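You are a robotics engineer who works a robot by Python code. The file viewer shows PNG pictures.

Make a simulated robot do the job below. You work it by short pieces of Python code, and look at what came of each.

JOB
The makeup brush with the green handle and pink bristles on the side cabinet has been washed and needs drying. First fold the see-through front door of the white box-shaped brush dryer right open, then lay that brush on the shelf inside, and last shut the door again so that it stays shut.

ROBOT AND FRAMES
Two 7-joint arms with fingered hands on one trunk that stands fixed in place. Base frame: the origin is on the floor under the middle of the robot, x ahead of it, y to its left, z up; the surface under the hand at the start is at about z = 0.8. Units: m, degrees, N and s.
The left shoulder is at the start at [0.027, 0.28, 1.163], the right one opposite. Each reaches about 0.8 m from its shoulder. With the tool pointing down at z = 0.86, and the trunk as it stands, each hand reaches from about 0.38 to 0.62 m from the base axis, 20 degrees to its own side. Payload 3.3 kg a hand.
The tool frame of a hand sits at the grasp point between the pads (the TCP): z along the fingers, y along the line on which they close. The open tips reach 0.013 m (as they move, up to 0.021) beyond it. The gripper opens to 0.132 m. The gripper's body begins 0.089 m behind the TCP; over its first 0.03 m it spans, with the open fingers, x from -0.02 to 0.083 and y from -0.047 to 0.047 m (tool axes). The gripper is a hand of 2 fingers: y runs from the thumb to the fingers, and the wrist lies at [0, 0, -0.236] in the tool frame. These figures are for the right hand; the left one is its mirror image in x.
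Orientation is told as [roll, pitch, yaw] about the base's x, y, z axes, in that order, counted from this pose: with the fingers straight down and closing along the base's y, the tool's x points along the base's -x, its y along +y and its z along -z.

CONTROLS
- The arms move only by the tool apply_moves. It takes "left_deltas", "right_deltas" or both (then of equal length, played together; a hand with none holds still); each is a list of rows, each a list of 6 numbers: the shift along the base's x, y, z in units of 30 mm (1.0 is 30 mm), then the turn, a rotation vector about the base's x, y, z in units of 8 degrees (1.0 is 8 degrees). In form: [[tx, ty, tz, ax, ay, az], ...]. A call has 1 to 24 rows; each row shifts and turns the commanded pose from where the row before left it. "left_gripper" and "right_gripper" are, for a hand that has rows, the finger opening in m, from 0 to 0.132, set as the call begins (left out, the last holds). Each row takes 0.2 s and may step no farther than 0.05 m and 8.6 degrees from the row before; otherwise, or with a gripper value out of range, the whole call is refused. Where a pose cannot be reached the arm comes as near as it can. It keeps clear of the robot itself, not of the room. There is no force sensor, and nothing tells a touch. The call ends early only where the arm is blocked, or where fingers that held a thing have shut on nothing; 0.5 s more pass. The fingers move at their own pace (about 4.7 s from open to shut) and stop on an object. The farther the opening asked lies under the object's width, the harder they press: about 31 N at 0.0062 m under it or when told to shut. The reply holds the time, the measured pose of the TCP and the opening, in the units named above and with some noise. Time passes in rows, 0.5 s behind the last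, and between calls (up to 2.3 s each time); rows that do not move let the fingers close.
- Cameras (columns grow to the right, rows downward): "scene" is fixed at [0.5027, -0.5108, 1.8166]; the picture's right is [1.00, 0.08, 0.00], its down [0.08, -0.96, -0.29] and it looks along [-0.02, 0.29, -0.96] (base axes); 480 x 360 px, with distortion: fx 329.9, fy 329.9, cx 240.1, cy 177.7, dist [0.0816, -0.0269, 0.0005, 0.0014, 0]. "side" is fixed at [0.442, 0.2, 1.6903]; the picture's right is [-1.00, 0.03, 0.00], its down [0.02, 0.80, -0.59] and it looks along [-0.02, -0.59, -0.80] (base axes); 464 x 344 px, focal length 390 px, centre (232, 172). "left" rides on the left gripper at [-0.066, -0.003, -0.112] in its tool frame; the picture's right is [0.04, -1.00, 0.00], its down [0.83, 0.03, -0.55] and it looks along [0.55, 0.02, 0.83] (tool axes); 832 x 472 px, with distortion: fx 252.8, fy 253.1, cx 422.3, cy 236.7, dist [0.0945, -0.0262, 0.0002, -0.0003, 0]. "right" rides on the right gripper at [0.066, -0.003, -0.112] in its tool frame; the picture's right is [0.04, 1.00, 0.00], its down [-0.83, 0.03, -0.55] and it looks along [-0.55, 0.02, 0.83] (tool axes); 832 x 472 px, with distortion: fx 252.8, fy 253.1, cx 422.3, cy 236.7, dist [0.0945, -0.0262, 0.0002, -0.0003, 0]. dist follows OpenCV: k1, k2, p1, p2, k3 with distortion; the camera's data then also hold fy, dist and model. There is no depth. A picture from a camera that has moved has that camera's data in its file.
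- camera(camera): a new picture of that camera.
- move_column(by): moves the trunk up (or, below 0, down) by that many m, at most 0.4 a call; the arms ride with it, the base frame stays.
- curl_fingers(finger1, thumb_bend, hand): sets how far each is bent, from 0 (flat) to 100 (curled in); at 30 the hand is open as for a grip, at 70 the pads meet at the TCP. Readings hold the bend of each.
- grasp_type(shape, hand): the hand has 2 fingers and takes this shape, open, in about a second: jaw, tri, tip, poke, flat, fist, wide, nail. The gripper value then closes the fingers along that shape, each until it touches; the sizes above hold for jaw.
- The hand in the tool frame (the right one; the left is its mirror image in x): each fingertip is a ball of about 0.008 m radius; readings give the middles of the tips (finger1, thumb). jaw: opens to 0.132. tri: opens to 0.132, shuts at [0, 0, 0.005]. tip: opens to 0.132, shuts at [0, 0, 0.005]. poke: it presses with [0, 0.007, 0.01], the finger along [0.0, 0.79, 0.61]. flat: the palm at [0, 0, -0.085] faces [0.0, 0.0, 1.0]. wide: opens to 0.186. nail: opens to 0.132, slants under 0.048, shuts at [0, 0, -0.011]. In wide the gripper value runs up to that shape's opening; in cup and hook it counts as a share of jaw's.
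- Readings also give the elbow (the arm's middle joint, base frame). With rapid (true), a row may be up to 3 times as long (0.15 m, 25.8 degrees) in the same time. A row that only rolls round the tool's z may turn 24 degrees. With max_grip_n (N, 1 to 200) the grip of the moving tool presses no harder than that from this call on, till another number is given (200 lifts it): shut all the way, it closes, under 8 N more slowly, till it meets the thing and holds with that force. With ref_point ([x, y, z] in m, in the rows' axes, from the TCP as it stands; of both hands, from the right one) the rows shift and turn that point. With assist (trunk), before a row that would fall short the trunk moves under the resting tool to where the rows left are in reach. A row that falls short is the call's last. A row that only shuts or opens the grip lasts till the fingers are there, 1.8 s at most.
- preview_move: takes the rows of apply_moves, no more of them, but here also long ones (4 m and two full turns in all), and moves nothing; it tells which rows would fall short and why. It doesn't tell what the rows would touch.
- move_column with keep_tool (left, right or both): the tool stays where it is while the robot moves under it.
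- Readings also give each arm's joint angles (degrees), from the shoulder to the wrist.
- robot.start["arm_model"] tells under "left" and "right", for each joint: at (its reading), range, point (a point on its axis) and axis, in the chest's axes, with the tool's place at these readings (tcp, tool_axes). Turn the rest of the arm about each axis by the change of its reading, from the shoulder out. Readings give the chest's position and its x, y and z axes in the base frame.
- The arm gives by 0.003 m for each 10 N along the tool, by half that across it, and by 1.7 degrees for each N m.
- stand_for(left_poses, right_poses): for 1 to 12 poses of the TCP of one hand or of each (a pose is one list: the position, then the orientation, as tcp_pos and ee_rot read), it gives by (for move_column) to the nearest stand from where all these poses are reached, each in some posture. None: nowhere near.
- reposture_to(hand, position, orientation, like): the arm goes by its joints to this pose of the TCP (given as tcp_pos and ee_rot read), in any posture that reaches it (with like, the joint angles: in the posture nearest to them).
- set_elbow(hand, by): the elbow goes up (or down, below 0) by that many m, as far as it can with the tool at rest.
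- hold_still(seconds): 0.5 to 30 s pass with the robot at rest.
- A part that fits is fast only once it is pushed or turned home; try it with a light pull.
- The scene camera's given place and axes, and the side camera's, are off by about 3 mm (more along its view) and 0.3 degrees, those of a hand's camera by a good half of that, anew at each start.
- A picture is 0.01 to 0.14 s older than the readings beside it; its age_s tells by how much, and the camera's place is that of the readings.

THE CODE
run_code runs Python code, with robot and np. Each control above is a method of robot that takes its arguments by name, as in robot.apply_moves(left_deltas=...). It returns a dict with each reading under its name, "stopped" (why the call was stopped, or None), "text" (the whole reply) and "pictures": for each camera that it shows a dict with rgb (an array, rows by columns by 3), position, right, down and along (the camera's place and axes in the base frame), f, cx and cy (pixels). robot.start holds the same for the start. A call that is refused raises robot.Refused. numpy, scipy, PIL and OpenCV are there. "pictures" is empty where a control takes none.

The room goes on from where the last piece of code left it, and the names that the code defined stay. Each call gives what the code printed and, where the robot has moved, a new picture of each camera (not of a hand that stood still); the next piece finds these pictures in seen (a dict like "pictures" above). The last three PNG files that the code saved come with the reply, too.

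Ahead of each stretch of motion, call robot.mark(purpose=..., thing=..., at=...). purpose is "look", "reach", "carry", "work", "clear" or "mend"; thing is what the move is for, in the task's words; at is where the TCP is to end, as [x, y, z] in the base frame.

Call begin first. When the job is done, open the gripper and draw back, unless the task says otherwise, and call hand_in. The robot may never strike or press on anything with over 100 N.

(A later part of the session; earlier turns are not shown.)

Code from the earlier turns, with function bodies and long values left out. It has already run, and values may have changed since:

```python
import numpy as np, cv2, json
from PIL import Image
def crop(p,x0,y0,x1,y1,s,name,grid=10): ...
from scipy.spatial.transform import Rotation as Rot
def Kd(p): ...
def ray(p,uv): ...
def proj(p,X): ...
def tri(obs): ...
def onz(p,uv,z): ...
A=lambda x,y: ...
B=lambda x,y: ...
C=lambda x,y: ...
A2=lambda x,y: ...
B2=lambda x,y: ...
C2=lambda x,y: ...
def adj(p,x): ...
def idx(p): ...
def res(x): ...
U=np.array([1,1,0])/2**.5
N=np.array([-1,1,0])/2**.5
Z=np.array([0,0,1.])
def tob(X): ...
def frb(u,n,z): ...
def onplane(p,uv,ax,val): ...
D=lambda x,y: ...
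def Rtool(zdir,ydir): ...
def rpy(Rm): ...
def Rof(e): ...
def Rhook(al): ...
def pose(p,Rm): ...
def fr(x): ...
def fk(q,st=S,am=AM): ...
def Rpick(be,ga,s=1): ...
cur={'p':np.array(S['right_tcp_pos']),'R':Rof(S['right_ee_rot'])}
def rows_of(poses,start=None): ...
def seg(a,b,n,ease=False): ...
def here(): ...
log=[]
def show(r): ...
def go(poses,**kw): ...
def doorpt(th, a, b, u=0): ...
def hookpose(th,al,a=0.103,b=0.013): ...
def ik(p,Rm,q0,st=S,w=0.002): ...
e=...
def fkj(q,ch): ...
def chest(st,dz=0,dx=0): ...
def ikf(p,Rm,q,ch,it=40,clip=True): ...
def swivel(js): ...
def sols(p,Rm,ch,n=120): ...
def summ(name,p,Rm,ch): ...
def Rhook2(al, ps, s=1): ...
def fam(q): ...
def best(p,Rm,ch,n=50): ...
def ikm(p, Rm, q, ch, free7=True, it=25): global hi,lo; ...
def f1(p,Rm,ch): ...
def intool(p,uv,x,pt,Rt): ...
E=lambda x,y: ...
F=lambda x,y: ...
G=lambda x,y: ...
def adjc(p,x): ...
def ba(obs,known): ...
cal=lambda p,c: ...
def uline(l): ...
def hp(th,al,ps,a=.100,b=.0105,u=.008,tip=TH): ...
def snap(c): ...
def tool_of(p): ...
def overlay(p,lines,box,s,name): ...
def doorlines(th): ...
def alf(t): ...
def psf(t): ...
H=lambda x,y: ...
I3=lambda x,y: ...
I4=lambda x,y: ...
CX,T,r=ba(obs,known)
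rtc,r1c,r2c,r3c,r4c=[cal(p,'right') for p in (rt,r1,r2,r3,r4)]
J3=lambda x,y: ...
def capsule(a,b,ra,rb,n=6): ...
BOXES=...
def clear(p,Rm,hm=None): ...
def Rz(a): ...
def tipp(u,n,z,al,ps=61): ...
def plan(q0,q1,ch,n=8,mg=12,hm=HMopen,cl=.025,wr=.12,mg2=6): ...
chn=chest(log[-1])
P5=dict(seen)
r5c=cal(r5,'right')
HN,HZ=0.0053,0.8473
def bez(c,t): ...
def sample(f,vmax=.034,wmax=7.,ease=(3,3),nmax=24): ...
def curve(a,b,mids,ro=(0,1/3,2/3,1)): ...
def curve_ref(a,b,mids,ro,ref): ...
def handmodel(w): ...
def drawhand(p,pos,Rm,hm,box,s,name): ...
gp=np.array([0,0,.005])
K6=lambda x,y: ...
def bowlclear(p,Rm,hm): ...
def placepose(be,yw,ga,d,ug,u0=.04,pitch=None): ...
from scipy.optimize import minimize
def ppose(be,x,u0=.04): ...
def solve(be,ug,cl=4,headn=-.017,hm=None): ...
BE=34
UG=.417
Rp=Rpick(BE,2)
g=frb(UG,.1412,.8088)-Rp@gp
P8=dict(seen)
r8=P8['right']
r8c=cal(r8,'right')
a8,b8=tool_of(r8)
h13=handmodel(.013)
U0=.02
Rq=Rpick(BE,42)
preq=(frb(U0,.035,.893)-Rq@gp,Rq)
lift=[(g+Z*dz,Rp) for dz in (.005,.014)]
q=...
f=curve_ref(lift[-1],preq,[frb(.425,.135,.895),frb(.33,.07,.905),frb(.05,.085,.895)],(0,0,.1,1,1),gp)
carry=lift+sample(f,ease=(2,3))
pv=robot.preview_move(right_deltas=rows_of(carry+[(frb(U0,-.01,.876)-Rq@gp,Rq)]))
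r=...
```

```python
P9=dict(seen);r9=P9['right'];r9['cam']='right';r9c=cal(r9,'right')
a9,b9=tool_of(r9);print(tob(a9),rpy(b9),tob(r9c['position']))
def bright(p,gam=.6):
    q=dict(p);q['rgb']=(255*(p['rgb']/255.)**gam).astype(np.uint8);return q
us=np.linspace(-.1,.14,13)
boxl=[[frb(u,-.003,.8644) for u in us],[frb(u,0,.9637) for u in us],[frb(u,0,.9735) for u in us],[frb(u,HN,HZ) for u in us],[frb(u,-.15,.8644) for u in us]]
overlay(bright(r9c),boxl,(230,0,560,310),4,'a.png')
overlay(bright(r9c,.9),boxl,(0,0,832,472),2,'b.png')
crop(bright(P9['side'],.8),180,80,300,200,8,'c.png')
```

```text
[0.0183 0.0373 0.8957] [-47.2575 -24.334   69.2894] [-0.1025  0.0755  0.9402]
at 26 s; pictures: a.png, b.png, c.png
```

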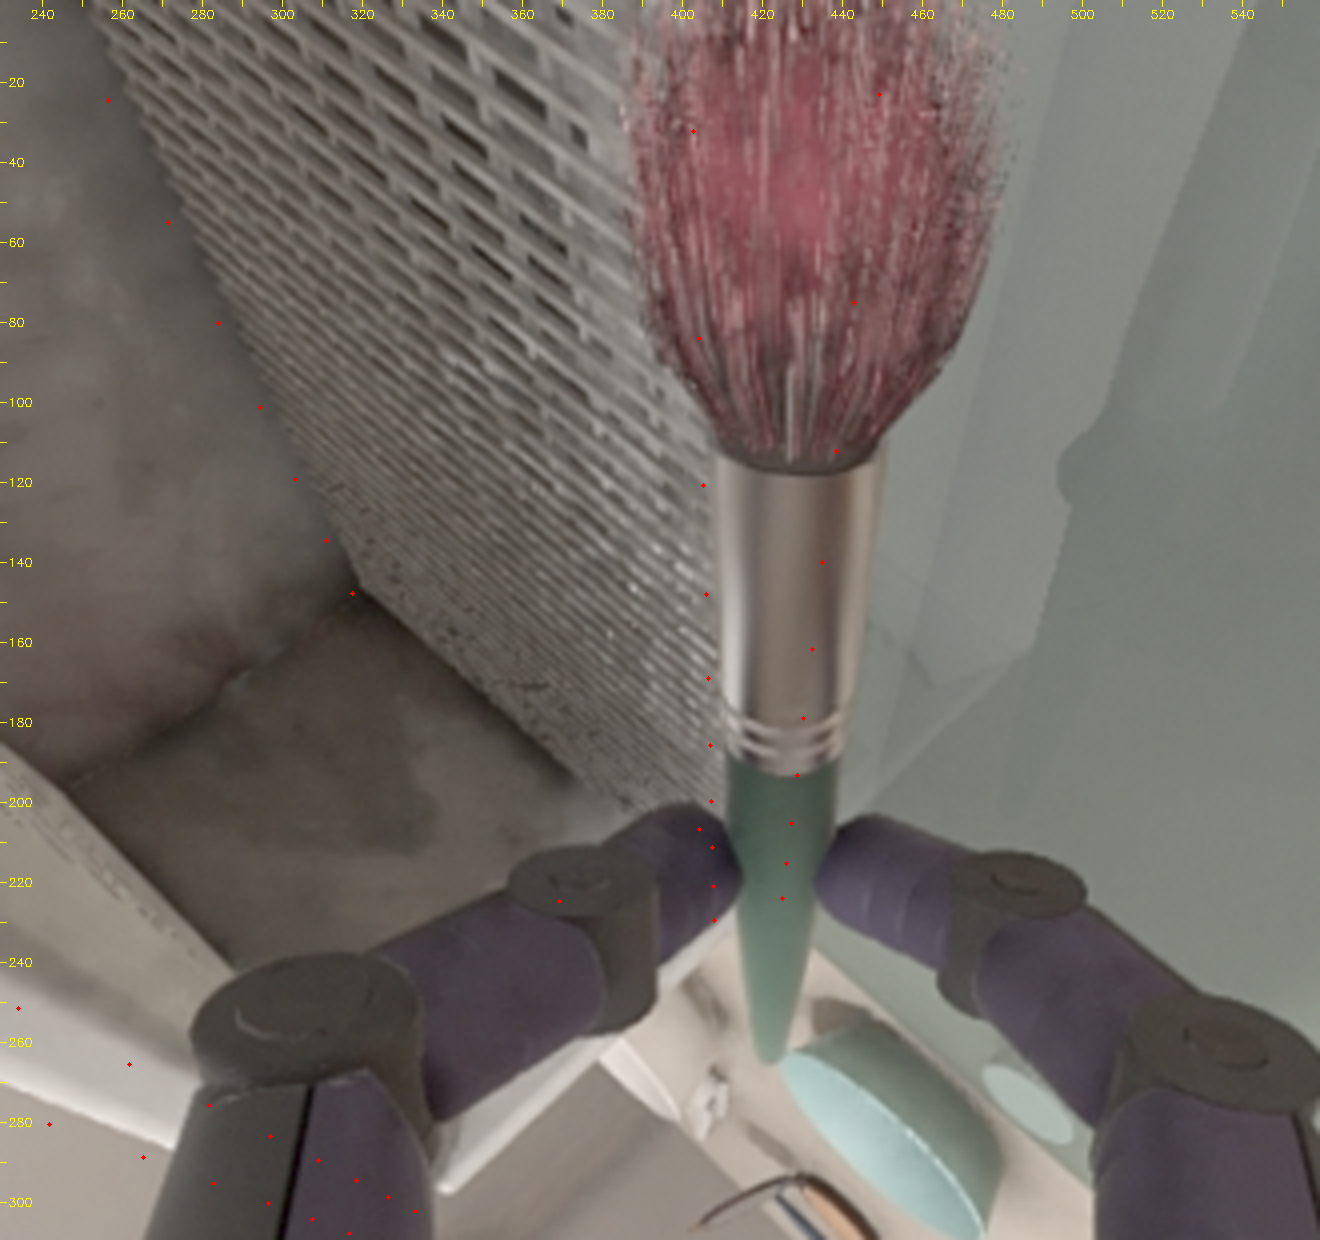

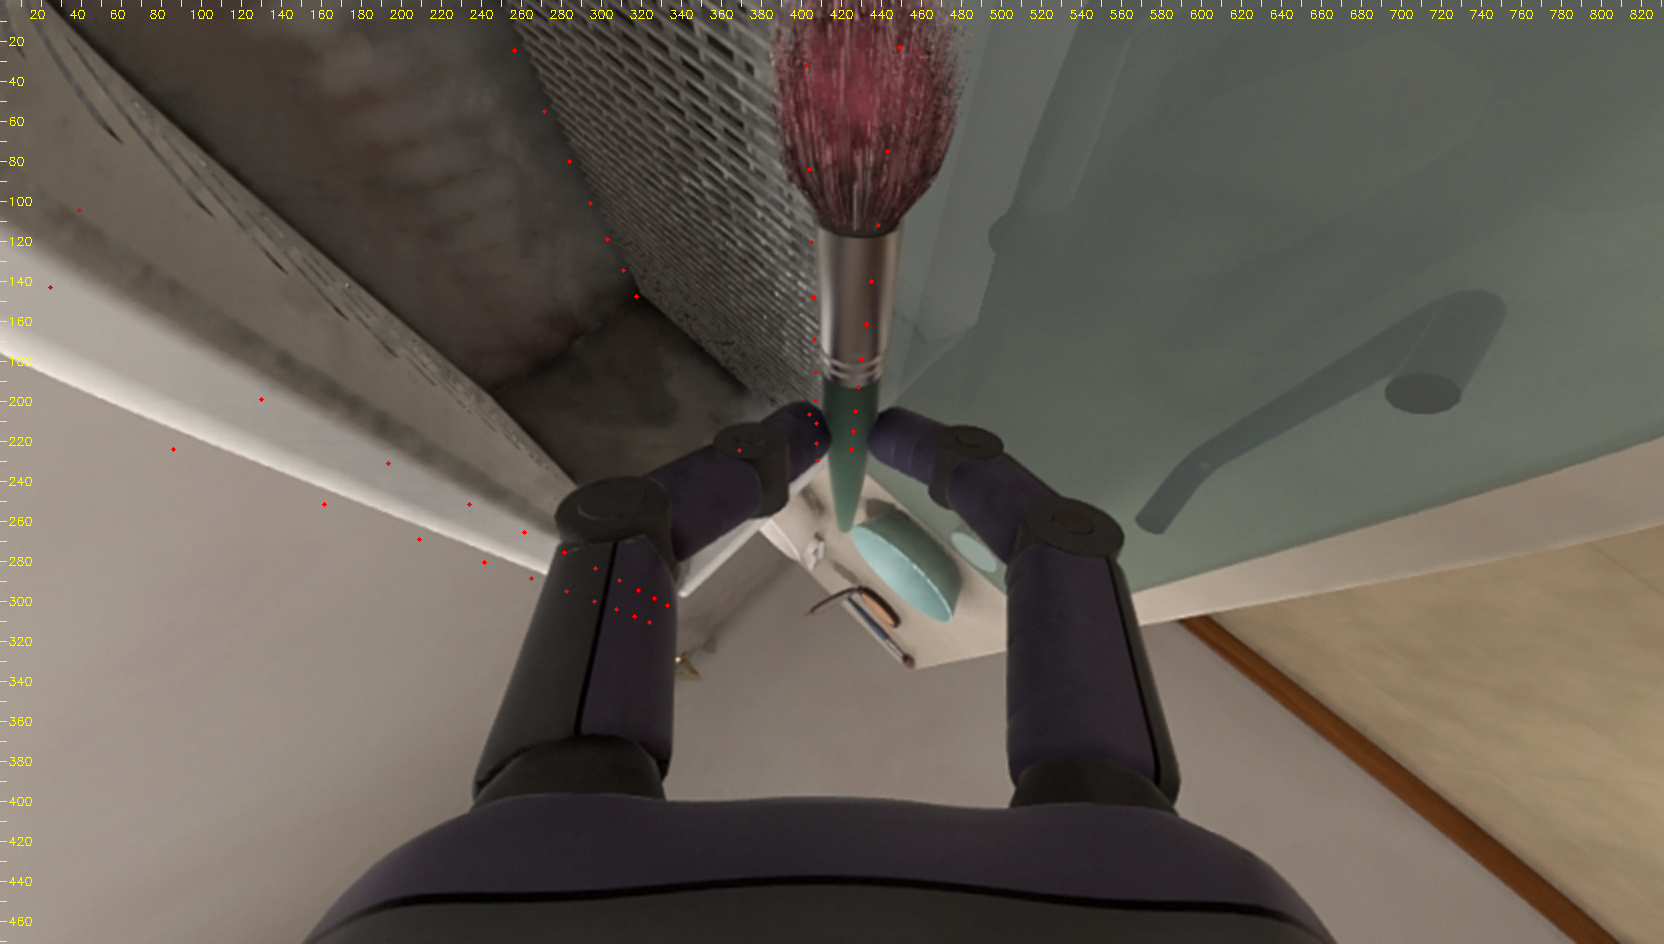

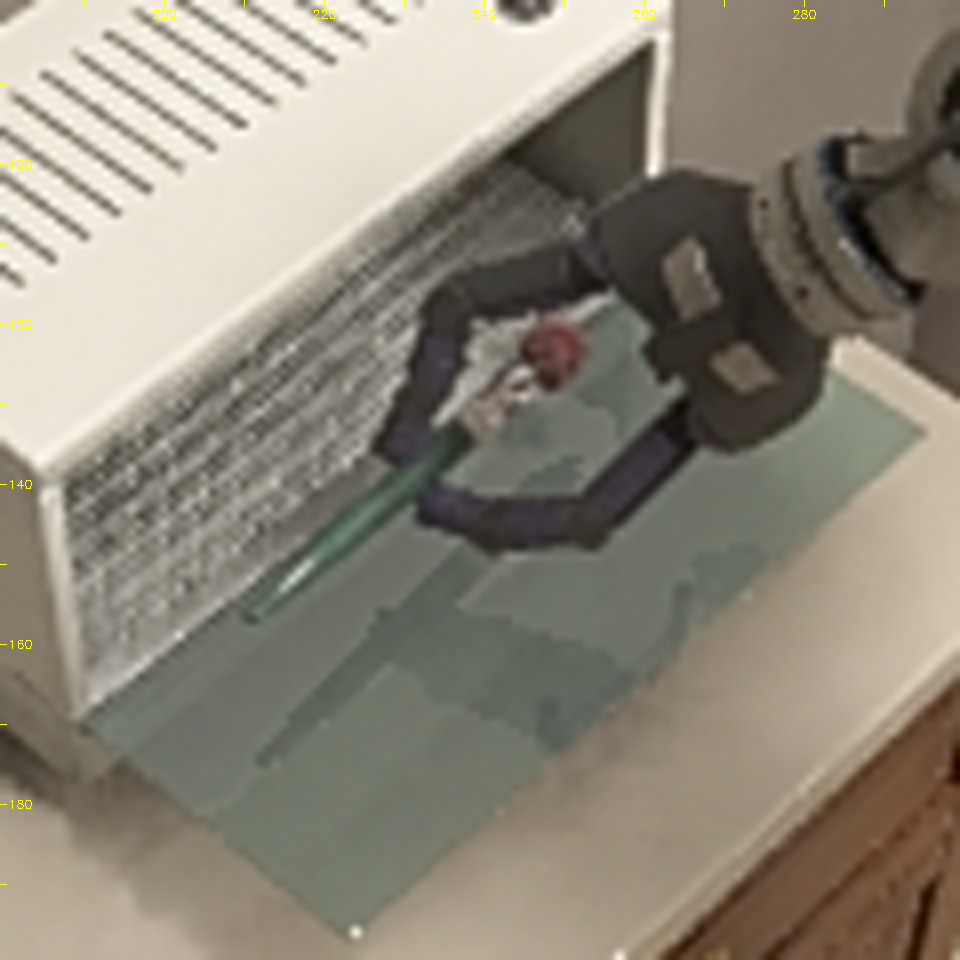

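```python
import matplotlib;matplotlib.use('Agg');import matplotlib.pyplot as plt
from scipy.ndimage import map_coordinates
def prof(p,Xs):
    q=proj(p,Xs.reshape(-1,3));im=p['rgb'].astype(float).mean(2)
    return map_coordinates(im,[q[:,1],q[:,0]],order=1).reshape(Xs.shape[:2]).mean(1)
fig,ax=plt.subplots(2,1,figsize=(11,9))
zs=np.linspace(.945,.985,161)
for nm,p,ur in (('r3',r3c,(.09,.125)),('r3b',r3c,(-.06,-.035)),('r4',r4c,(.07,.12)),('r5',r5c,(.08,.12)),('r5b',r5c,(-.09,-.05)),('r9',r9c,(-.07,-.02)),('side',cal(P5['side'],'side'),(-.1,.1))):
    ax[0].plot(zs,prof(p,np.array([[frb(u,0,z) for u in np.linspace(*ur,30)] for z in zs])),label=nm)
ax[0].legend();ax[0].grid()
ns=np.linspace(-.04,.02,241)
for nm,p,ur in (('r1',r1c,(-.11,-.06)),('r2',r2c,(-.09,-.04)),('r3',r3c,(-.08,-.03)),('r0',rtc,(-.1,-.03)),('r9',r9c,(-.035,-.02))):
    ax[1].plot(ns,prof(p,np.array([[frb(u,n,.8644) for u in np.linspace(*ur,60)] for n in ns])),label=nm)
ax[1].legend();ax[1].grid();fig.savefig('a.png')
L9=lambda x,y:(230+x/4-.5,y/4-.5);S9=lambda x,y:(180+x/8-.5,80+y/8-.5)
sd9=cal(P9['side'],'side');sc9=cal(P9['scene'],'scene')
e,err=tri([(r9c,L9(770,1052)),(sd9,S9(250,615)),(sc9,(236,252.5))]);print('end',tob(e),err,b9.T@(e-a9))
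h,err=tri([(r9c,L9(812,190)),(sd9,S9(552,355)),(sc9,(193,294))]);print('head',tob(h),err,b9.T@(h-a9))
for nm,uv8,uv9 in (('end',(423,258),L9(770,1052)),('fer',(428,121),L9(800,440))):
    for uv in (uv8,uv9):
        o,v=ray(r9c,uv);o=b9.T@(o-a9);v=b9.T@v;c0=np.array([0,.002,.005]);Ld=.081 if nm=='end' else .0605
        bq=(o-c0)@v;t=-bq+(1 if nm=='end' else -1)*np.sqrt(bq*bq-((o-c0)@(o-c0)-Ld**2));X=o+t*v-c0
        print(nm,X,np.degrees(np.arctan(-X[2]/X[0])))
```

```text
Traceback (most recent call last):
  File "code40", line 2, in <module>
    import matplotlib;matplotlib.use('Agg');import matplotlib.pyplot as plt
    ^^^^^^^^^^^^^^^^^
ModuleNotFoundError: No module named 'matplotlib'
at 26 s; pictures: none, as the robot has not moved
```

```python
def strip(p,Xs,gam=.7):
    q=proj(p,Xs.reshape(-1,3)).reshape(*Xs.shape[:2],2).astype(np.float32)
    return cv2.remap(bright(p,gam)['rgb'],q[...,0],q[...,1],cv2.INTER_CUBIC)
def strips(lst,vals,fn,name,ticks):
    ims=[]
    for nm,p,ur in lst:
        s=strip(p,np.array([[fn(u,v) for u in np.linspace(*ur,130)] for v in vals]));cv2.putText(s,nm,(40,15),0,.5,(255,255,0),1);ims.append(s)
    im=np.ascontiguousarray(np.hstack(ims))
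    for t in ticks:
        y=int(np.argmin(abs(vals-t)));cv2.putText(im,'%.3f'%t,(0,y),0,.35,(255,0,0),1)
        for x in range(0,im.shape[1],130): cv2.line(im,(x,y),(x+15,y),(255,0,0),1)
    Image.fromarray(im).save(name)
strips((('r3',r3c,(.09,.125)),('r3b',r3c,(-.06,-.035)),('r4',r4c,(.07,.12)),('r5',r5c,(.08,.12)),('r5b',r5c,(-.09,-.05)),('r9',r9c,(-.07,-.02)),('side',cal(P5['side'],'side'),(-.1,.1))),np.linspace(.985,.945,400),lambda u,z:frb(u,0,z),'a.png',np.arange(.95,.981,.005))
strips((('r1',r1c,(-.09,-.06)),('r2',r2c,(-.08,-.05)),('r3',r3c,(-.07,-.04)),('r0',rtc,(-.1,-.07)),('r9',r9c,(-.045,-.015)),('r9',r9c,(.01,.04)),('side',cal(P5['side'],'side'),(0,.03))),np.linspace(-.04,.02,400),lambda u,n:frb(u,n,.8644),'b.png',np.arange(-.03,.016,.005))
L9=lambda x,y:(230+x/4-.5,y/4-.5);S9=lambda x,y:(180+x/8-.5,80+y/8-.5)
sd9=cal(P9['side'],'side');sc9=cal(P9['scene'],'scene')
e,err=tri([(r9c,L9(770,1052)),(sd9,S9(250,615)),(sc9,(236,252.5))]);print('end',tob(e),err,b9.T@(e-a9))
h,err=tri([(r9c,L9(812,190)),(sd9,S9(552,355)),(sc9,(193,294))]);print('head',tob(h),err,b9.T@(h-a9))
for nm,uv8,uv9 in (('end',(423,258),L9(770,1052)),('fer',(428,121),L9(800,440))):
    for uv in (uv8,uv9):
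        o,v=ray(r9c,uv);o=b9.T@(o-a9);v=b9.T@v;c0=np.array([0,.002,.005]);Ld=.081 if nm=='end' else .0605
        bq=(o-c0)@v;t=-bq+(1 if nm=='end' else -1)*np.sqrt(bq*bq-((o-c0)@(o-c0)-Ld**2));X=o+t*v-c0
        print(nm,X,np.degrees(np.arctan(-X[2]/X[0])))
```

```text
end [0.0999 0.0387 0.8901] [-0.5 -0.6  0.6 -0.  -0.6 -2.1] [-0.066   0.0045  0.0482]
head [-0.0568  0.0275  0.883 ] [-0.  -0.  -0.1  0.4 -0.2 -0.1] [ 0.0713  0.0015 -0.0285]
end [-0.0653  0.0038  0.0477] 36.13333186184132
end [-0.0676  0.003   0.0445] 33.33433658218399
fer [ 0.0528 -0.0005 -0.0295] 29.139933496927004
fer [ 0.0555 -0.     -0.0241] 23.510725875327374
at 26 s; pictures: a.png, b.png
```

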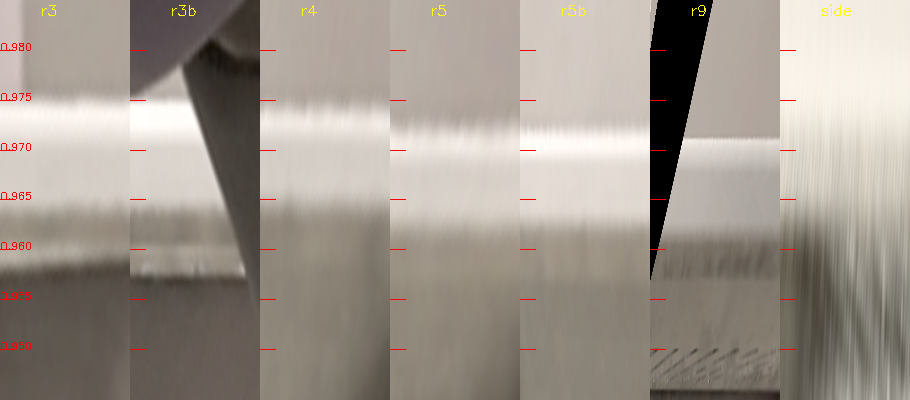

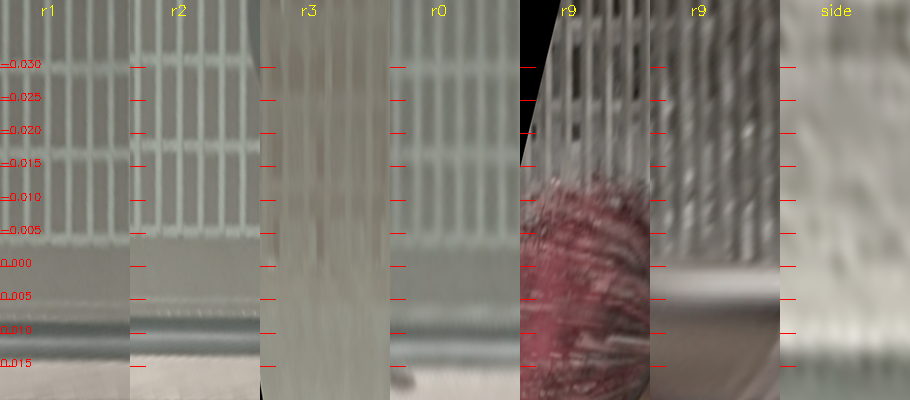

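```python
for nm,uv,x in (('dip-',L9(580,882),.0095),('pip-',L9(305,1010),.0105),('dip+',L9(1018,880),.0095),('pip+',L9(1225,1048),.0105),('tip-',L9(687,862),0),('tip+',L9(872,875),0)):
    print(nm,intool(r9c,uv,x,a9,b9))
SZ=.8622
BOXES['lintel']=((-.148,-.157,.961),(.15,0,.972));BOXES['shelf']=((-.148,-.157,.8),(.15,-.003,SZ));BOXES['door']=((-.148,0,.84),(.152,.131,.850))
h20=handmodel(.020)
gq=np.array([0,.002,.005]);bax=np.array([-np.cos(np.radians(29.5)),.022,np.sin(np.radians(29.5))]);bax/=np.linalg.norm(bax)
def ppose(x):
    yw,ga,pit,d,z=x
    Rm=Rz(-yw)@Rot.from_rotvec(-N*np.radians(pit)).as_matrix()@Rpick(29.5,ga);G_=frb(U0,-d/1000,SZ+z/1000)
    return G_-Rm@gq,Rm,G_,Rm@bax
def cons(x,cl=3.5):
    p,Rm,G_,ax=ppose(x);c=clear(p,Rm,h20)
    hd=tob(G_+ax*(.338-UG));en=tob(G_+ax*(.498-UG))
    return 1000*np.array([c['lintel']-cl/1000,c['shelf']-.0003,c['door']-.003,-.018-hd[1],hd[2]-SZ-.0095,en[2]-SZ-.003,-.010-en[1]])
for d in (11,13,15,17,19):
    r=minimize(lambda x:x[4]-17*np.sin(np.radians(x[2]))+.002*x[0]**2,[0,45,5,d,22],constraints=[{'type':'ineq','fun':cons},{'type':'eq','fun':lambda x:x[3]-d}],method='SLSQP',options={'maxiter':80,'eps':1e-3})
    print(d,r.x.round(1),cons(r.x).round(1))
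```

```text
dip- [ 0.0095 -0.02   -0.0157]
pip- [ 0.0105 -0.04   -0.0423]
dip+ [ 0.0095  0.0309 -0.011 ]
pip+ [ 0.0105  0.043  -0.0428]
tip- [ 0.     -0.0095  0.0073]
tip+ [0.     0.016  0.0059]
11 [ 0.  43.6  7.4 11.  18.8] [-0.8 -0.   6.1 -5.8  0.3 25.  -0.3]
13 [-1.2 44.2  8.2 13.  19.5] [-1.8 -0.   6.4 -2.1 -0.  26.8 -0. ]
15 [-1.3 47.6  8.9 15.  20.5] [ 0.   0.   5.2 -0.   0.  28.8  1.9]
17 [ 0.1 48.2  9.5 17.  21.2] [ 0.   0.   5.5 -0.   0.  30.2  6. ]
19 [ 1.6 48.7  9.8 19.  21.6] [ 0.   0.   5.6  0.   0.  31.  10. ]
at 26 s; pictures: none, as the robot has not moved
```

```python
XS={}
for d in (19,21,23,25,28,32):
    r=minimize(lambda x:x[4]-17*np.sin(np.radians(x[2]))+.004*x[0]**2,[0,48,9,d,22],constraints=[{'type':'ineq','fun':lambda x:cons(x,4)},{'type':'eq','fun':lambda x:x[3]-d}],method='SLSQP',options={'maxiter':80,'eps':1e-3})
    XS[d]=r.x;print(d,r.x.round(1),cons(r.x,4).round(1))
for d in (21,23):
    pf,Rf,Gf,axf=ppose(XS[d])
    way=sample(curve_ref(here(),(pf,Rf),[frb(U0,.005,Gf[2]+.002),frb(U0,-.015,Gf[2]+.003)],(0,.8,1,1),gq),vmax=.012,wmax=4)
    for w in way:
        c=clear(*w,h13);G_=w[0]+w[1]@gq
        print(tob(G_),'head',tob(G_+w[1]@bax*(.338-UG)),{k:round(float(c[k])*1000,1) for k in ('lintel','shelf','door','w-')})
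    print(robot.preview_move(right_deltas=rows_of(way))['text'])
```

```text
19 [ 1.5 51.1 10.6 19.  22.6] [ 0.   0.   5.2 -0.   0.  33.1 10. ]
21 [ 3.  52.  11.2 21.  23.5] [ 0.   0.   5.4  0.   0.  34.9 14.1]
23 [ 4.5 53.2 12.1 23.  24.7] [ 0.   0.   5.9  0.   0.  37.3 18.1]
25 [ 0.4 55.  13.2 25.  26.1] [-0.  -0.   6.2  7.5 -0.  40.1 14.5]
28 [ 8.2 55.7 14.5 28.  27.9] [ 0.   0.   7.4  0.   0.  43.7 28.3]
32 [ 5.5 58.  16.8 32.  30.5] [-0.1 -0.4  7.5  7.6 -0.3 49.5 28.6]
[0.02   0.033  0.8912] head [-0.0587  0.0283  0.8869] {'lintel': 17.0, 'shelf': 38.4, 'door': 21.8, 'w-': 67.1}
[0.02   0.0256 0.8904] head [-0.0587  0.0226  0.8843] {'lintel': 13.0, 'shelf': 33.8, 'door': 19.8, 'w-': 64.2}
[0.02   0.0138 0.8894] head [-0.0585  0.013   0.8806] {'lintel': 7.5, 'shelf': 22.7, 'door': 17.0, 'w-': 58.9}
[0.02   0.0021 0.8886] head [-0.0582  0.0031  0.8775] {'lintel': 4.6, 'shelf': 13.1, 'door': 14.8, 'w-': 52.8}
[ 0.02   -0.0096  0.8878] head [-0.0579 -0.0073  0.8748] {'lintel': 4.2, 'shelf': 7.5, 'door': 12.9, 'w-': 45.9}
[ 0.02   -0.0173  0.8868] head [-0.0577 -0.0144  0.873 ] {'lintel': 4.6, 'shelf': 4.1, 'door': 11.5, 'w-': 40.8}
[ 0.02   -0.021   0.8857] head [-0.0577 -0.018   0.8717] {'lintel': 5.0, 'shelf': 1.9, 'door': 10.3, 'w-': 38.1}
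every row is in reach
right fingertips at the last pose, as now bent (base frame): [[0.463, -0.532, 0.877], [0.471, -0.546, 0.897]]
[0.02   0.0337 0.8914] head [-0.0588  0.0291  0.8872] {'lintel': 17.5, 'shelf': 38.9, 'door': 22.1, 'w-': 67.7}
[0.02  0.028 0.891] head [-0.0587  0.0249  0.8853] {'lintel': 14.6, 'shelf': 36.3, 'door': 20.6, 'w-': 66.2}
[0.02   0.0187 0.8904] head [-0.0586  0.018   0.8823] {'lintel': 10.1, 'shelf': 27.4, 'door': 18.4, 'w-': 63.1}
[0.02   0.0084 0.8899] head [-0.0583  0.0098  0.8793] {'lintel': 6.0, 'shelf': 18.4, 'door': 16.3, 'w-': 59.0}
[ 0.02   -0.0022  0.8894] head [-0.0579  0.001   0.8766] {'lintel': 4.2, 'shelf': 11.2, 'door': 14.6, 'w-': 54.0}
[ 0.02   -0.0127  0.8887] head [-0.0575 -0.0083  0.8743] {'lintel': 4.1, 'shelf': 7.2, 'door': 13.0, 'w-': 48.0}
[ 0.02   -0.0196  0.8878] head [-0.0574 -0.0147  0.8727] {'lintel': 4.9, 'shelf': 3.9, 'door': 11.7, 'w-': 43.4}
[ 0.02   -0.023   0.8869] head [-0.0574 -0.018   0.8717] {'lintel': 5.0, 'shelf': 2.0, 'door': 10.8, 'w-': 40.8}
every row is in reach
right fingertips at the last pose, as now bent (base frame): [[0.465, -0.533, 0.878], [0.472, -0.548, 0.898]]
at 26 s; pictures: scene, side
```

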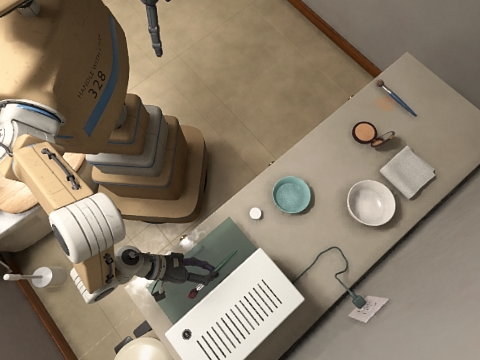

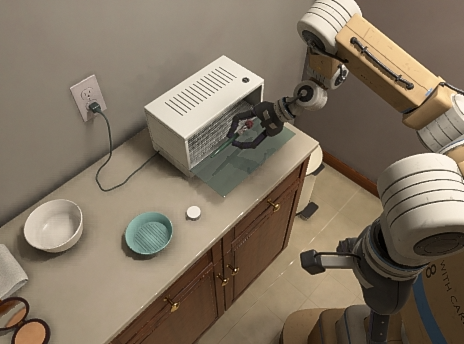

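```python
xf=np.array([.5,52,10.6,20,23]);print(cons(xf,4).round(1))
pf,Rf,Gf,axf=ppose(xf)
way=sample(curve_ref(here(),(pf,Rf),[frb(U0,.005,Gf[2]+.002),frb(U0,-.015,Gf[2]+.003)],(0,.8,1,1),gq),vmax=.010,wmax=4)
print([round(clear(*w,h13)['lintel']*1000,1).item() for w in way])
robot.mark(purpose='carry',thing='makeup brush with the green handle and pink bristles',at=list(map(float,pf)))
r=go(way)
```

```text
[-0.1 -0.3  5.   2.4  0.3 33.5  9.6]
[17.1, 13.5, 8.7, 5.3, 4.7, 4.2, 4.2, 5.0]
stopped None t 27.8 tcp box [ 0.018  -0.0178  0.8903] cmd [ 0.0168 -0.0178  0.8889] rot [-60.6, -27.1, 70.2] [-60.6 -27.3  70.4] w 0.0085
 q [114.1, 40.1, 144.1, 105.6, 73.3, -40.4, -32.1] elbow [0.2337, -0.4829, 1.2211] tips [[-0.0002, 0.015, 0.0058], [0.0, -0.0109, 0.0043]] bend [66.0, 69.0] chest [0.0121, -0.002, 1.1646]
at 28 s; pictures: scene, right, side
```

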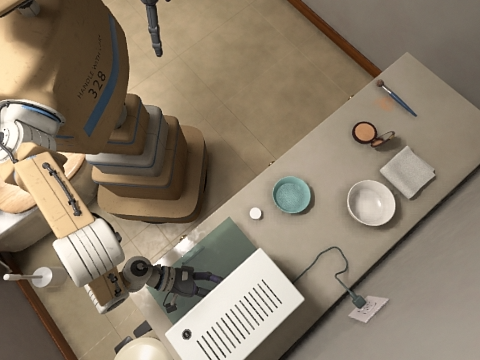

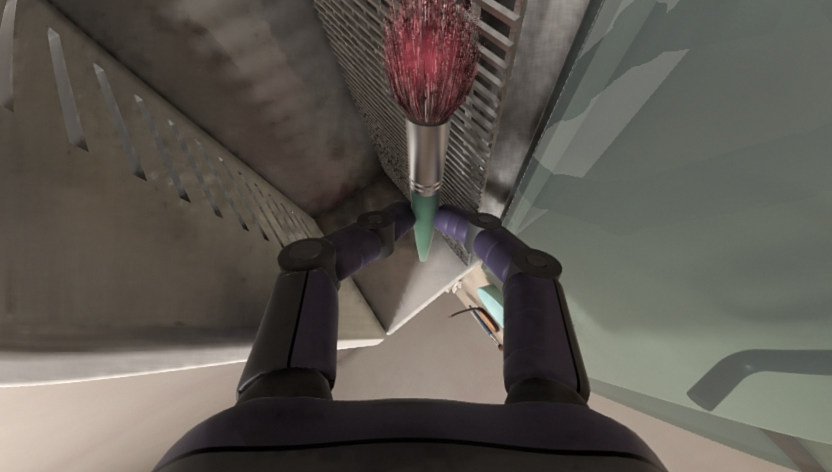

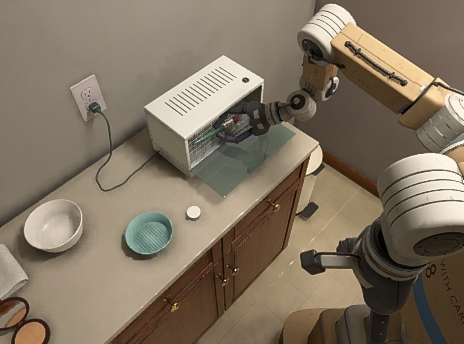

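```python
P10=dict(seen);r10=P10['right'];r10c=cal(r10,'right')
a10,b10=tool_of(r10);print(tob(a10),tob(a10+b10@gq),tob(r10c['position']))
boxl=[[frb(u,-.003,SZ) for u in us],[frb(u,0,.961) for u in us],[frb(u,HN,HZ) for u in us]]
overlay(bright(r10c,.75),boxl,(280,0,600,350),3,'a.png')
crop(bright(P10['side'],.75),180,80,300,200,8,'c.png')
print('mesh front',uline([(rtc,D(163,132)),(r1c,E(300,174)),(r1c,F(300,120)),(r2c,H(400,177)),(r10c,(519,20)),(r10c,(492,145))]))
```

```text
[ 0.0177 -0.0179  0.8896] [ 0.0209 -0.0201  0.8858] [-0.1036  0.0361  0.9099]
mesh front (array([-0.0065,  0.8572]), array([ 0.0003,  0.0005, -0.0003, -0.0007,  0.    ,  0.    ]))
at 28 s; pictures: a.png, c.png
```

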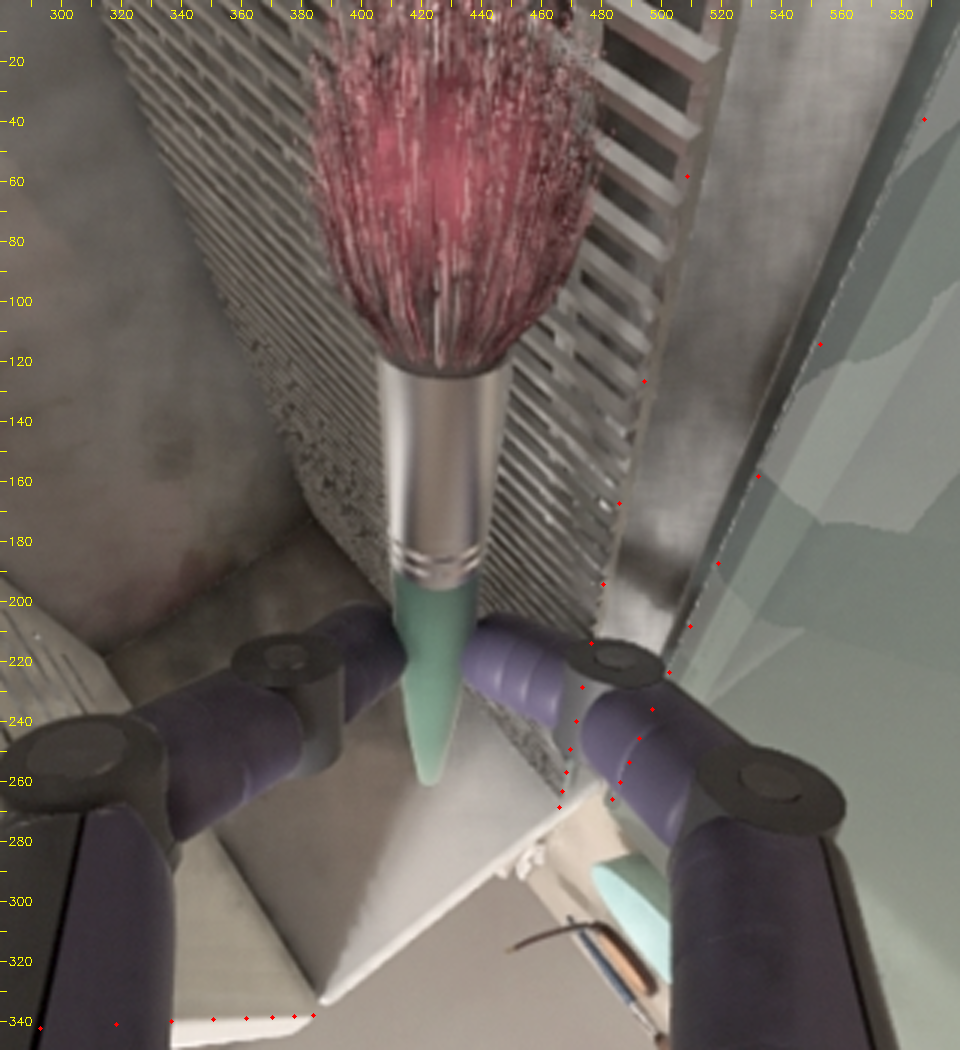

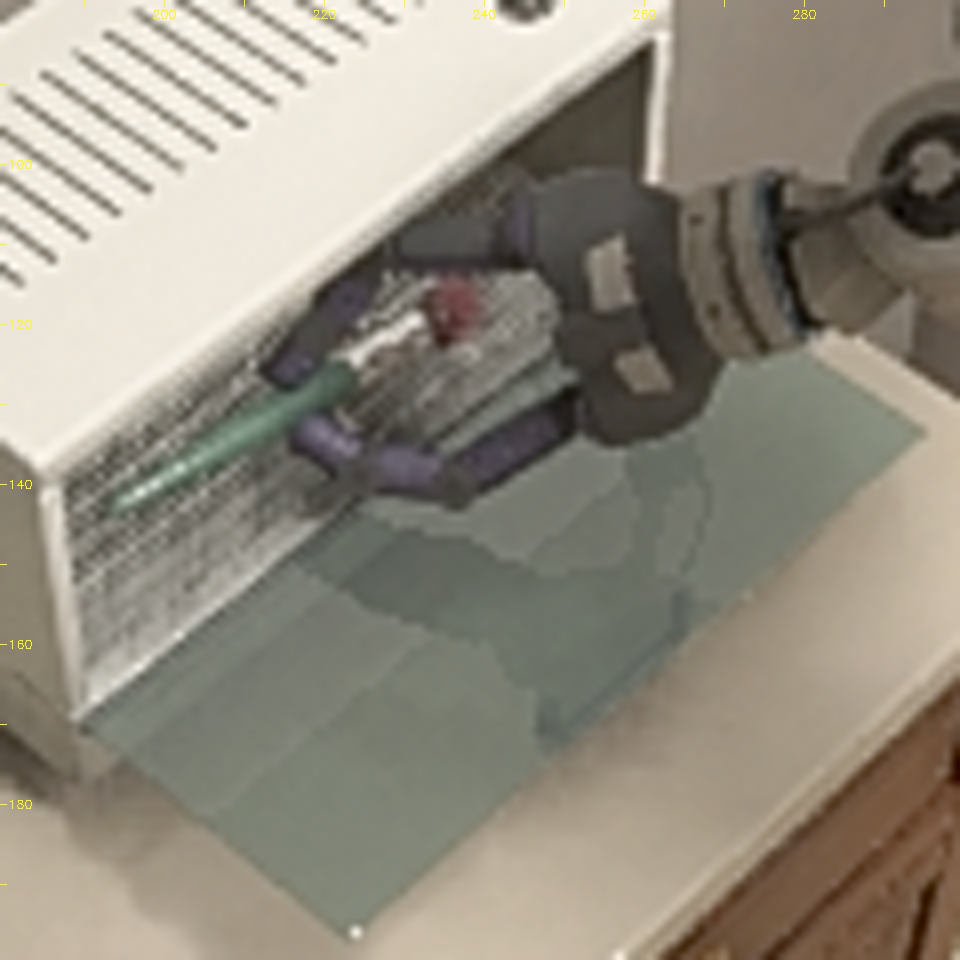

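```python
pf2=pf-.002*Z-.0015*N
robot.mark(purpose='carry',thing='makeup brush with the green handle and pink bristles',at=list(map(float,pf2)))
r=go([(pf2,Rf)])
robot.mark(purpose='clear',thing='makeup brush with the green handle and pink bristles',at=list(map(float,pf2+.05*N)))
r=go([(pf2,Rf)],right_gripper=.020)
```

```text
stopped None t 28.4 tcp box [ 0.0151 -0.0198  0.887 ] cmd [ 0.0168 -0.0193  0.8869] rot [-60.6, -27.0, 70.2] [-60.6 -27.3  70.4] w 0.0084
 q [113.6, 40.2, 144.4, 104.7, 72.8, -40.4, -31.4] elbow [0.2332, -0.4787, 1.222] tips [[0.0003, 0.0134, 0.0053], [0.0, -0.0109, 0.0043]] bend [66.0, 69.0] chest [0.012, -0.002, 1.1646]
stopped None t 29.6 tcp box [ 0.0163 -0.0202  0.8891] cmd [ 0.0168 -0.0193  0.8869] rot [-60.6, -27.0, 70.2] [-60.6 -27.3  70.4] w 0.0202
 q [113.7, 40.2, 144.3, 104.7, 72.8, -40.3, -31.2] elbow [0.2311, -0.4816, 1.2226] tips [[0.0001, 0.0184, 0.0048], [-0.001, -0.0159, 0.0051]] bend [64.0, 65.0] chest [0.0118, -0.0017, 1.1647]
at 30 s; pictures: scene, right, side
```

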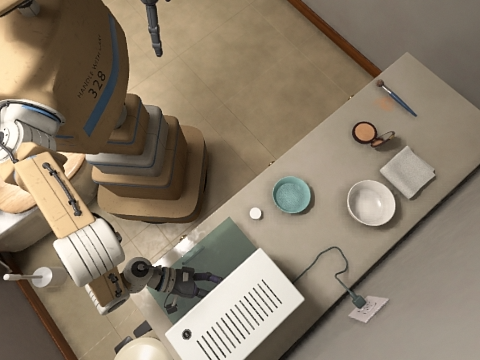

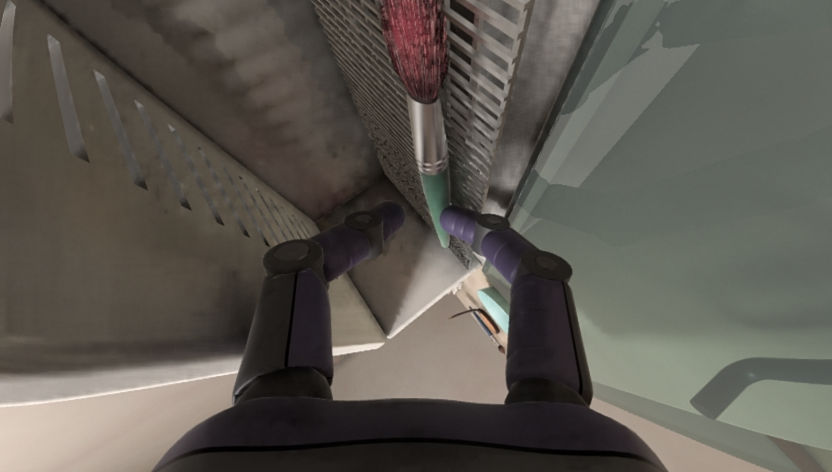

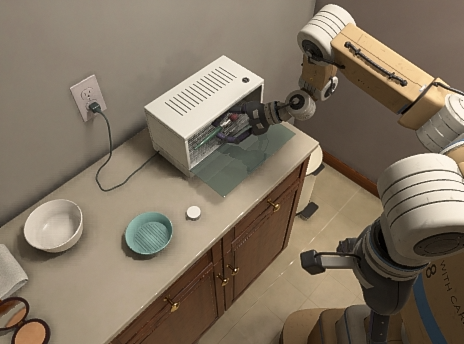

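```python
P11=dict(seen);r11=P11['right'];r11c=cal(r11,'right')
a11,b11=tool_of(r11);print(tob(a11),tob(cur['p']))
print('head',tob(onz(r11c,(415,35),SZ+.008)),'ferrule',tob(onz(r11c,(432,168),SZ+.008)),'end',tob(onz(r11c,(446,243),SZ+.006)))
overlay(bright(r11c,.75),boxl,(280,0,600,350),3,'a.png')
crop(bright(P11['side'],.75),180,80,300,200,8,'c.png')
WO=.046;F1T=np.array([0,WO/2+.008,.005]);hW=handmodel(WO)
chn=chest(log[-1]);qn=np.array(log[-1]['right_joint angles'])
zt=Rf[:,2];print('now beta',np.degrees(np.arcsin(zt@U)),'gamma',np.degrees(np.arctan2(-zt@N,-zt@Z)))
for u in (0.0,.075,.11):
  for be in (15,25,35):
    for ga in (35,42,50):
        Rm=Rpick(be,ga);l=[]
        for X in (frb(u,.15,.875),frb(u,.145,.832),doorpt(90,.11,.012,u),doorpt(60,.11,.008,u),doorpt(30,.11,.008,u),doorpt(0,.11,.008,u)):
            s=ikm(X-Rm@F1T,Rm,np.array([120,10,130,120,60,-35,-20.]),chn);l.append(int(s[0]) if s else None)
            if len(l)==2:q2=s and s[1].round(0)
        print(u,be,ga,l,q2)
```

```text
[ 0.0176 -0.0204  0.888 ] [ 0.0168 -0.0193  0.8869]
head [-0.0592 -0.0293  0.8702] ferrule [-0.0043 -0.0289  0.8702] end [ 0.0944 -0.025   0.8682]
now beta 35.21053559893641 gamma 57.73883170023323
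0.0 15 35 [0, 6, 12, 10, 18, 26] [116.   7. 135. 138.  56. -48.  -7.]
0.0 15 42 [None, 2, 9, 4, 12, 24] [116.  19. 144. 141.  60. -62. -27.]
0.0 15 50 [None, 1, None, 1, 6, 19] [100. -17. 143. 142.   9. -81.  55.]
0.0 25 35 [2, 8, 14, 12, 19, 26] [115.  27. 135. 135.  74. -41. -38.]
0.0 25 42 [None, 2, 8, 7, 14, 25] [113.  40. 144. 139.  81. -48. -63.]
0.0 25 50 [None, 3, None, 3, 8, 22] [ 154.   91.  141.  140.   52.  -51. -101.]
0.0 35 35 [7, 9, 11, 17, 23, 23] [119.  43. 137. 129.  74. -28. -49.]
0.0 35 42 [4, 4, 6, 12, 19, 22] [116.  51. 143. 132.  79. -32. -67.]
0.0 35 50 [1, 9, None, 9, 14, 20] [152.  82. 133. 134.  56. -31. -91.]
0.075 15 35 [5, 5, 8, 9, 12, 17] [116. -17. 142. 132.  33. -45.  34.]
0.075 15 42 [0, None, 3, 6, 10, 14] None
0.075 15 50 [None, None, None, 0, 6, 11] None
0.075 25 35 [5, 12, 17, 15, 21, 24] [108.  -4. 132. 132.  71. -50.  -3.]
0.075 25 42 [2, 8, 14, 10, 17, 22] [107.   2. 139. 135.  75. -61. -20.]
0.075 25 50 [None, None, 2, 6, 12, 20] None
0.075 35 35 [8, 5, 9, 14, 19, 20] [111.  21. 142. 129.  78. -42. -33.]
0.075 35 42 [2, None, 3, 10, 17, 20] None
0.075 35 50 [None, None, None, 3, 13, 17] None
0.11 15 35 [None, None, 3, 4, 8, 13] None
0.11 15 42 [None, None, None, 0, 5, 11] None
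0.11 15 50 [None, None, None, None, 1, 7] None
0.11 25 35 [9, 10, 12, 13, 16, 20] [111. -13. 136. 129.  55. -50.  18.]
0.11 25 42 [5, 6, 9, 11, 14, 17] [109. -16. 140. 132.  47. -62.  21.]
0.11 25 50 [None, None, 1, 8, 11, 15] None
0.11 35 35 [9, 6, 10, 14, 18, 20] [109.   8. 140. 127.  77. -47. -19.]
0.11 35 42 [2, None, 5, 11, 17, 20] None
0.11 35 50 [None, None, None, 4, 13, 19] None
at 30 s; pictures: a.png, c.png
```

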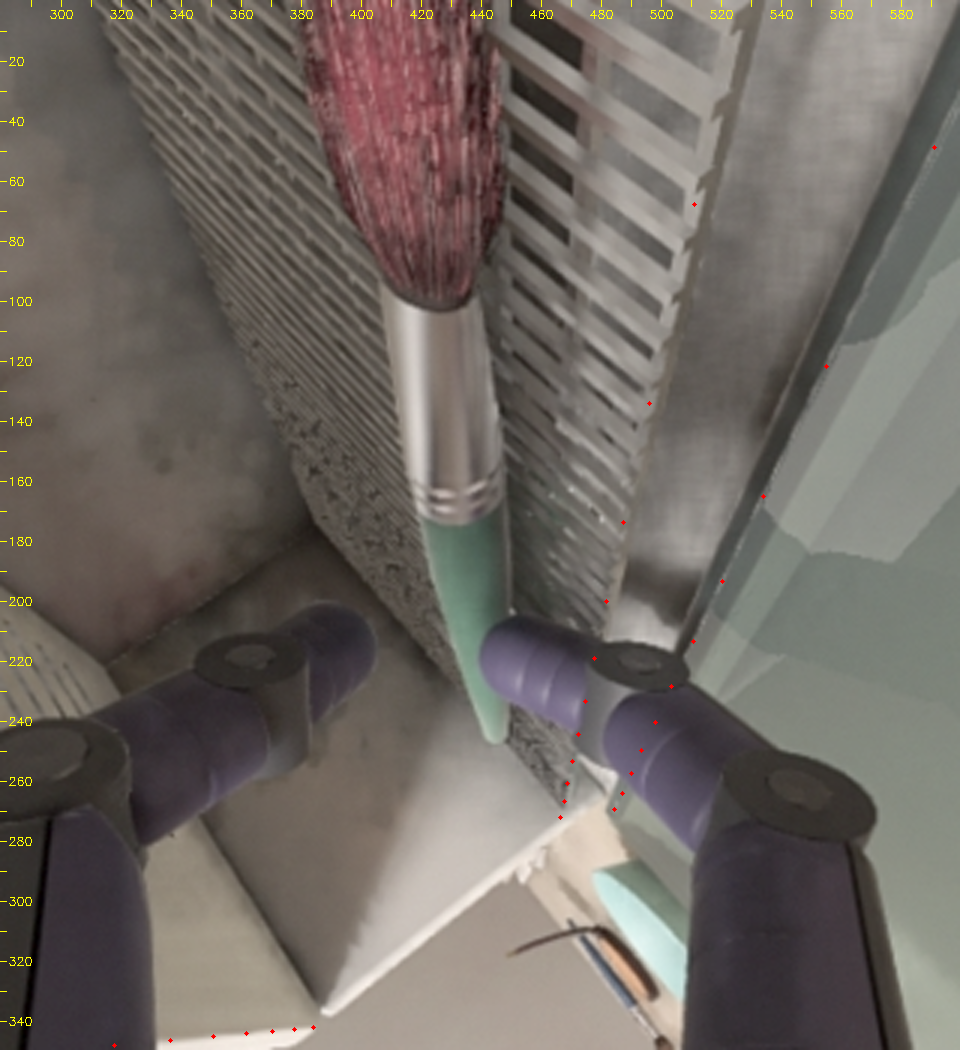

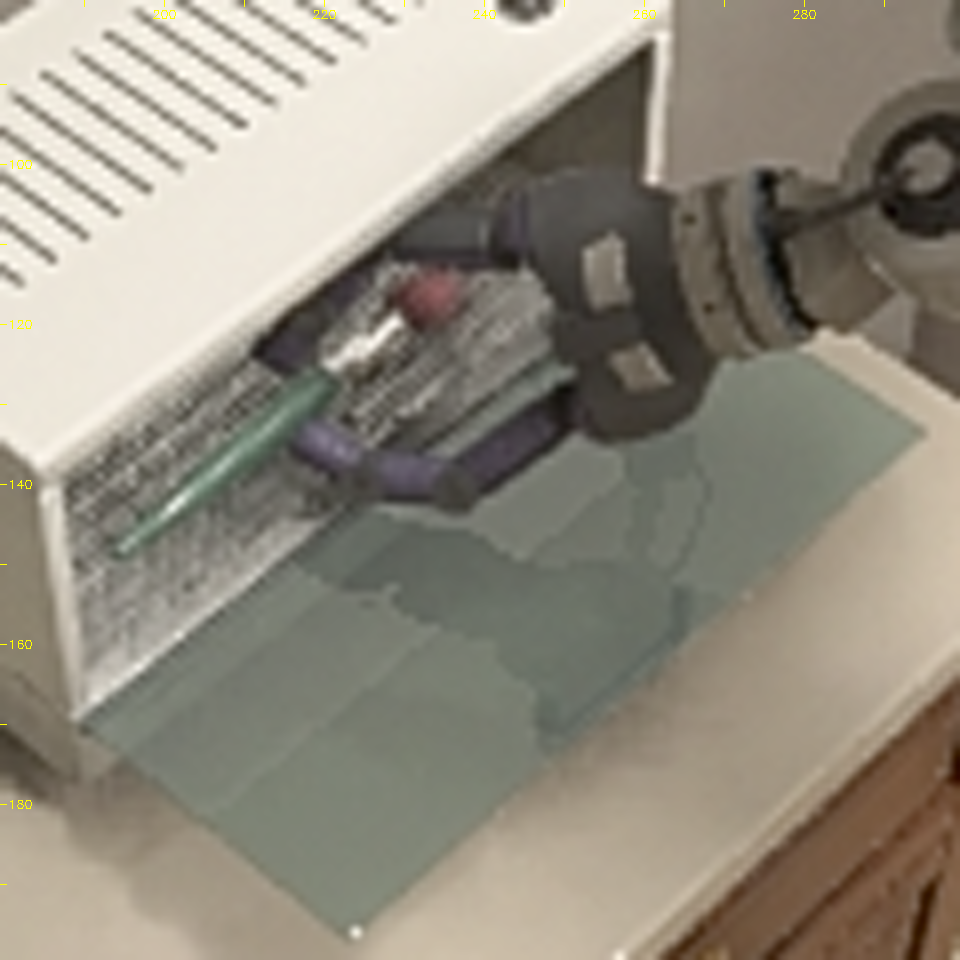

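```python
WO=.058;F1T=np.array([0,WO/2+.008,.005]);hW=handmodel(WO)
HN,HZ=.0053,.8465
UC=.085
def cp(th,ga,a=.108,b=.008,be=27):
    Rm=Rpick(be,ga);return (doorpt(th,a,b,UC)-Rm@F1T,Rm)
def doorgap(p,Rm,th,hm):
    c=tob(p+hm[:,:3]@Rm.T);t=np.radians(th);n=c[:,1]-HN;z=c[:,2]-HZ
    a=n*np.sin(t)+z*np.cos(t);b=n*np.cos(t)-z*np.sin(t)
    d=np.stack([np.maximum(-a,a-.1255),np.maximum(-.004-b,b-.0005),np.abs(c[:,0]-.002)-.149],1)
    g_=np.linalg.norm(np.maximum(d,0),axis=1)-hm[:,3];return g_[:18].min(),g_[18:].min()
Rex=Rz(0)@Rpick(33,49)
ex=(frb(.024,.035,.888)-Rex@gq,Rex)
exit1=sample(curve_ref(here(),ex,[frb(.02,-.012,.886),frb(.021,.01,.887)],(0,0,.3,1),gq),vmax=.016,wmax=5,ease=(3,1.5))
for w in exit1: c=clear(*w,h20);print(tob(w[0]+w[1]@gq),{k:round(float(c[k])*1000,1) for k in ('lintel','shelf','door')})
under=cp(90,35,a=.109,b=.023)
exit2=sample(curve_ref(ex,under,[frb(.05,.12,.885),frb(.075,.19,.89),frb(UC,.175,.8235)],(0,.8,1,1,1),F1T),vmax=.02,wmax=5,ease=(1.5,2.5))
for w in exit2: print(tob(w[0]+w[1]@F1T),np.round(doorgap(*w,90,hW),4),np.round(doorgap(*w,90,h20),4),round(clear(*w,hW)['table'],3),round(clear(*w,hW)['lintel'],3))
ths=[87,82,75,67,59,51,43,35,27,20,14,9,5,2,0]
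arc=[cp(t,np.interp(t,[0,20,75,90],[57,57,36,35]),a=np.interp(t,[0,50,90],[.105,.106,.109]),b=np.interp(t,[0,50,90],[.008,.008,.023])) for t in ths]
for t,w in zip(ths,arc):
    th=next(x for x in np.arange(t-8,t+15,.1) if doorgap(*w,x,hW)[0]<=0)
    print(t,'door %.1f'%th,tob(w[0]+w[1]@F1T),'thumb-pane %.3f'%doorgap(*w,th,hW)[1],'box %.3f'%clear(*w,hW[18:])['lintel'])
pv=robot.preview_move(right_deltas=rows_of(exit1[1::2]+exit2+arc[1::2]));print(pv['text'])
```

```text
[ 0.0201 -0.0165  0.8843] {'lintel': 5.2, 'shelf': 0.2, 'door': 7.2}
[ 0.0205 -0.0062  0.8857] {'lintel': 4.9, 'shelf': 4.6, 'door': 8.8}
[0.0215 0.0092 0.8868] {'lintel': 7.0, 'shelf': 17.1, 'door': 10.6}
[0.0229 0.0247 0.8876] {'lintel': 16.7, 'shelf': 31.9, 'door': 12.3}
[0.024 0.035 0.888] {'lintel': 24.6, 'shelf': 39.5, 'door': 13.5}
[0.0289 0.0698 0.8658] [0.007  0.0611] [0.0177 0.0472] 0.057 0.026
[0.0363 0.0878 0.8709] [0.0121 0.0638] [0.0235 0.0505] 0.063 0.038
[0.0437 0.1058 0.8744] [0.0156 0.0651] [0.0274 0.0524] 0.066 0.052
[0.0515 0.1237 0.8757] [0.0168 0.0643] [0.029  0.0521] 0.067 0.067
[0.0597 0.141  0.8737] [0.0169 0.0605] [0.0266 0.0488] 0.065 0.083
[0.0686 0.1557 0.8662] [0.0211 0.0515] [0.0203 0.0402] 0.058 0.098
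[0.0771 0.1609 0.8514] [0.0219 0.0356] [0.0105 0.0245] 0.043 0.105
[0.0822 0.1521 0.8365] [0.0153 0.0202] [-0.0025  0.0092] 0.028 0.1
[0.0843 0.1363 0.8272] [0.0113 0.0108] [-0.0019 -0.0001] 0.019 0.089
[0.0849 0.1218 0.8239] [0.0064 0.0075] [-0.0039 -0.0034] 0.016 0.078
[0.085  0.1143 0.8235] [0.0014 0.0071] [-0.008  -0.0038] 0.015 0.072
87 door 88.2 [0.085  0.1151 0.8303] thumb-pane 0.013 box 0.069
82 door 83.5 [0.085  0.1154 0.8418] thumb-pane 0.020 box 0.064
75 door 76.9 [0.085  0.114  0.8576] thumb-pane 0.030 box 0.058
67 door 69.5 [0.085  0.1097 0.8752] thumb-pane 0.042 box 0.053
59 door 60.7 [0.085  0.1026 0.8917] thumb-pane 0.050 box 0.043
51 door 51.0 [0.085  0.093  0.9067] thumb-pane 0.050 box 0.033
43 door 42.8 [0.085  0.0833 0.9185] thumb-pane 0.051 box 0.026
35 door 34.7 [0.085  0.0725 0.9285] thumb-pane 0.050 box 0.021
27 door 26.7 [0.085  0.0603 0.9369] thumb-pane 0.047 box 0.022
20 door 19.6 [0.085  0.0489 0.9428] thumb-pane 0.044 box 0.026
14 door 13.6 [0.085  0.0385 0.9467] thumb-pane 0.043 box 0.029
9 door 8.6 [0.085  0.0297 0.9491] thumb-pane 0.043 box 0.031
5 door 4.6 [0.085  0.0224 0.9505] thumb-pane 0.042 box 0.032
2 door 1.6 [0.085  0.017  0.9512] thumb-pane 0.042 box 0.033
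0 door -0.4 [0.085  0.0133 0.9515] thumb-pane 0.042 box 0.033
every row is in reach
right fingertips at the last pose, as now bent (base frame): [[0.492, -0.473, 0.968], [0.506, -0.486, 0.996]]
at 30 s; pictures: scene, side
```

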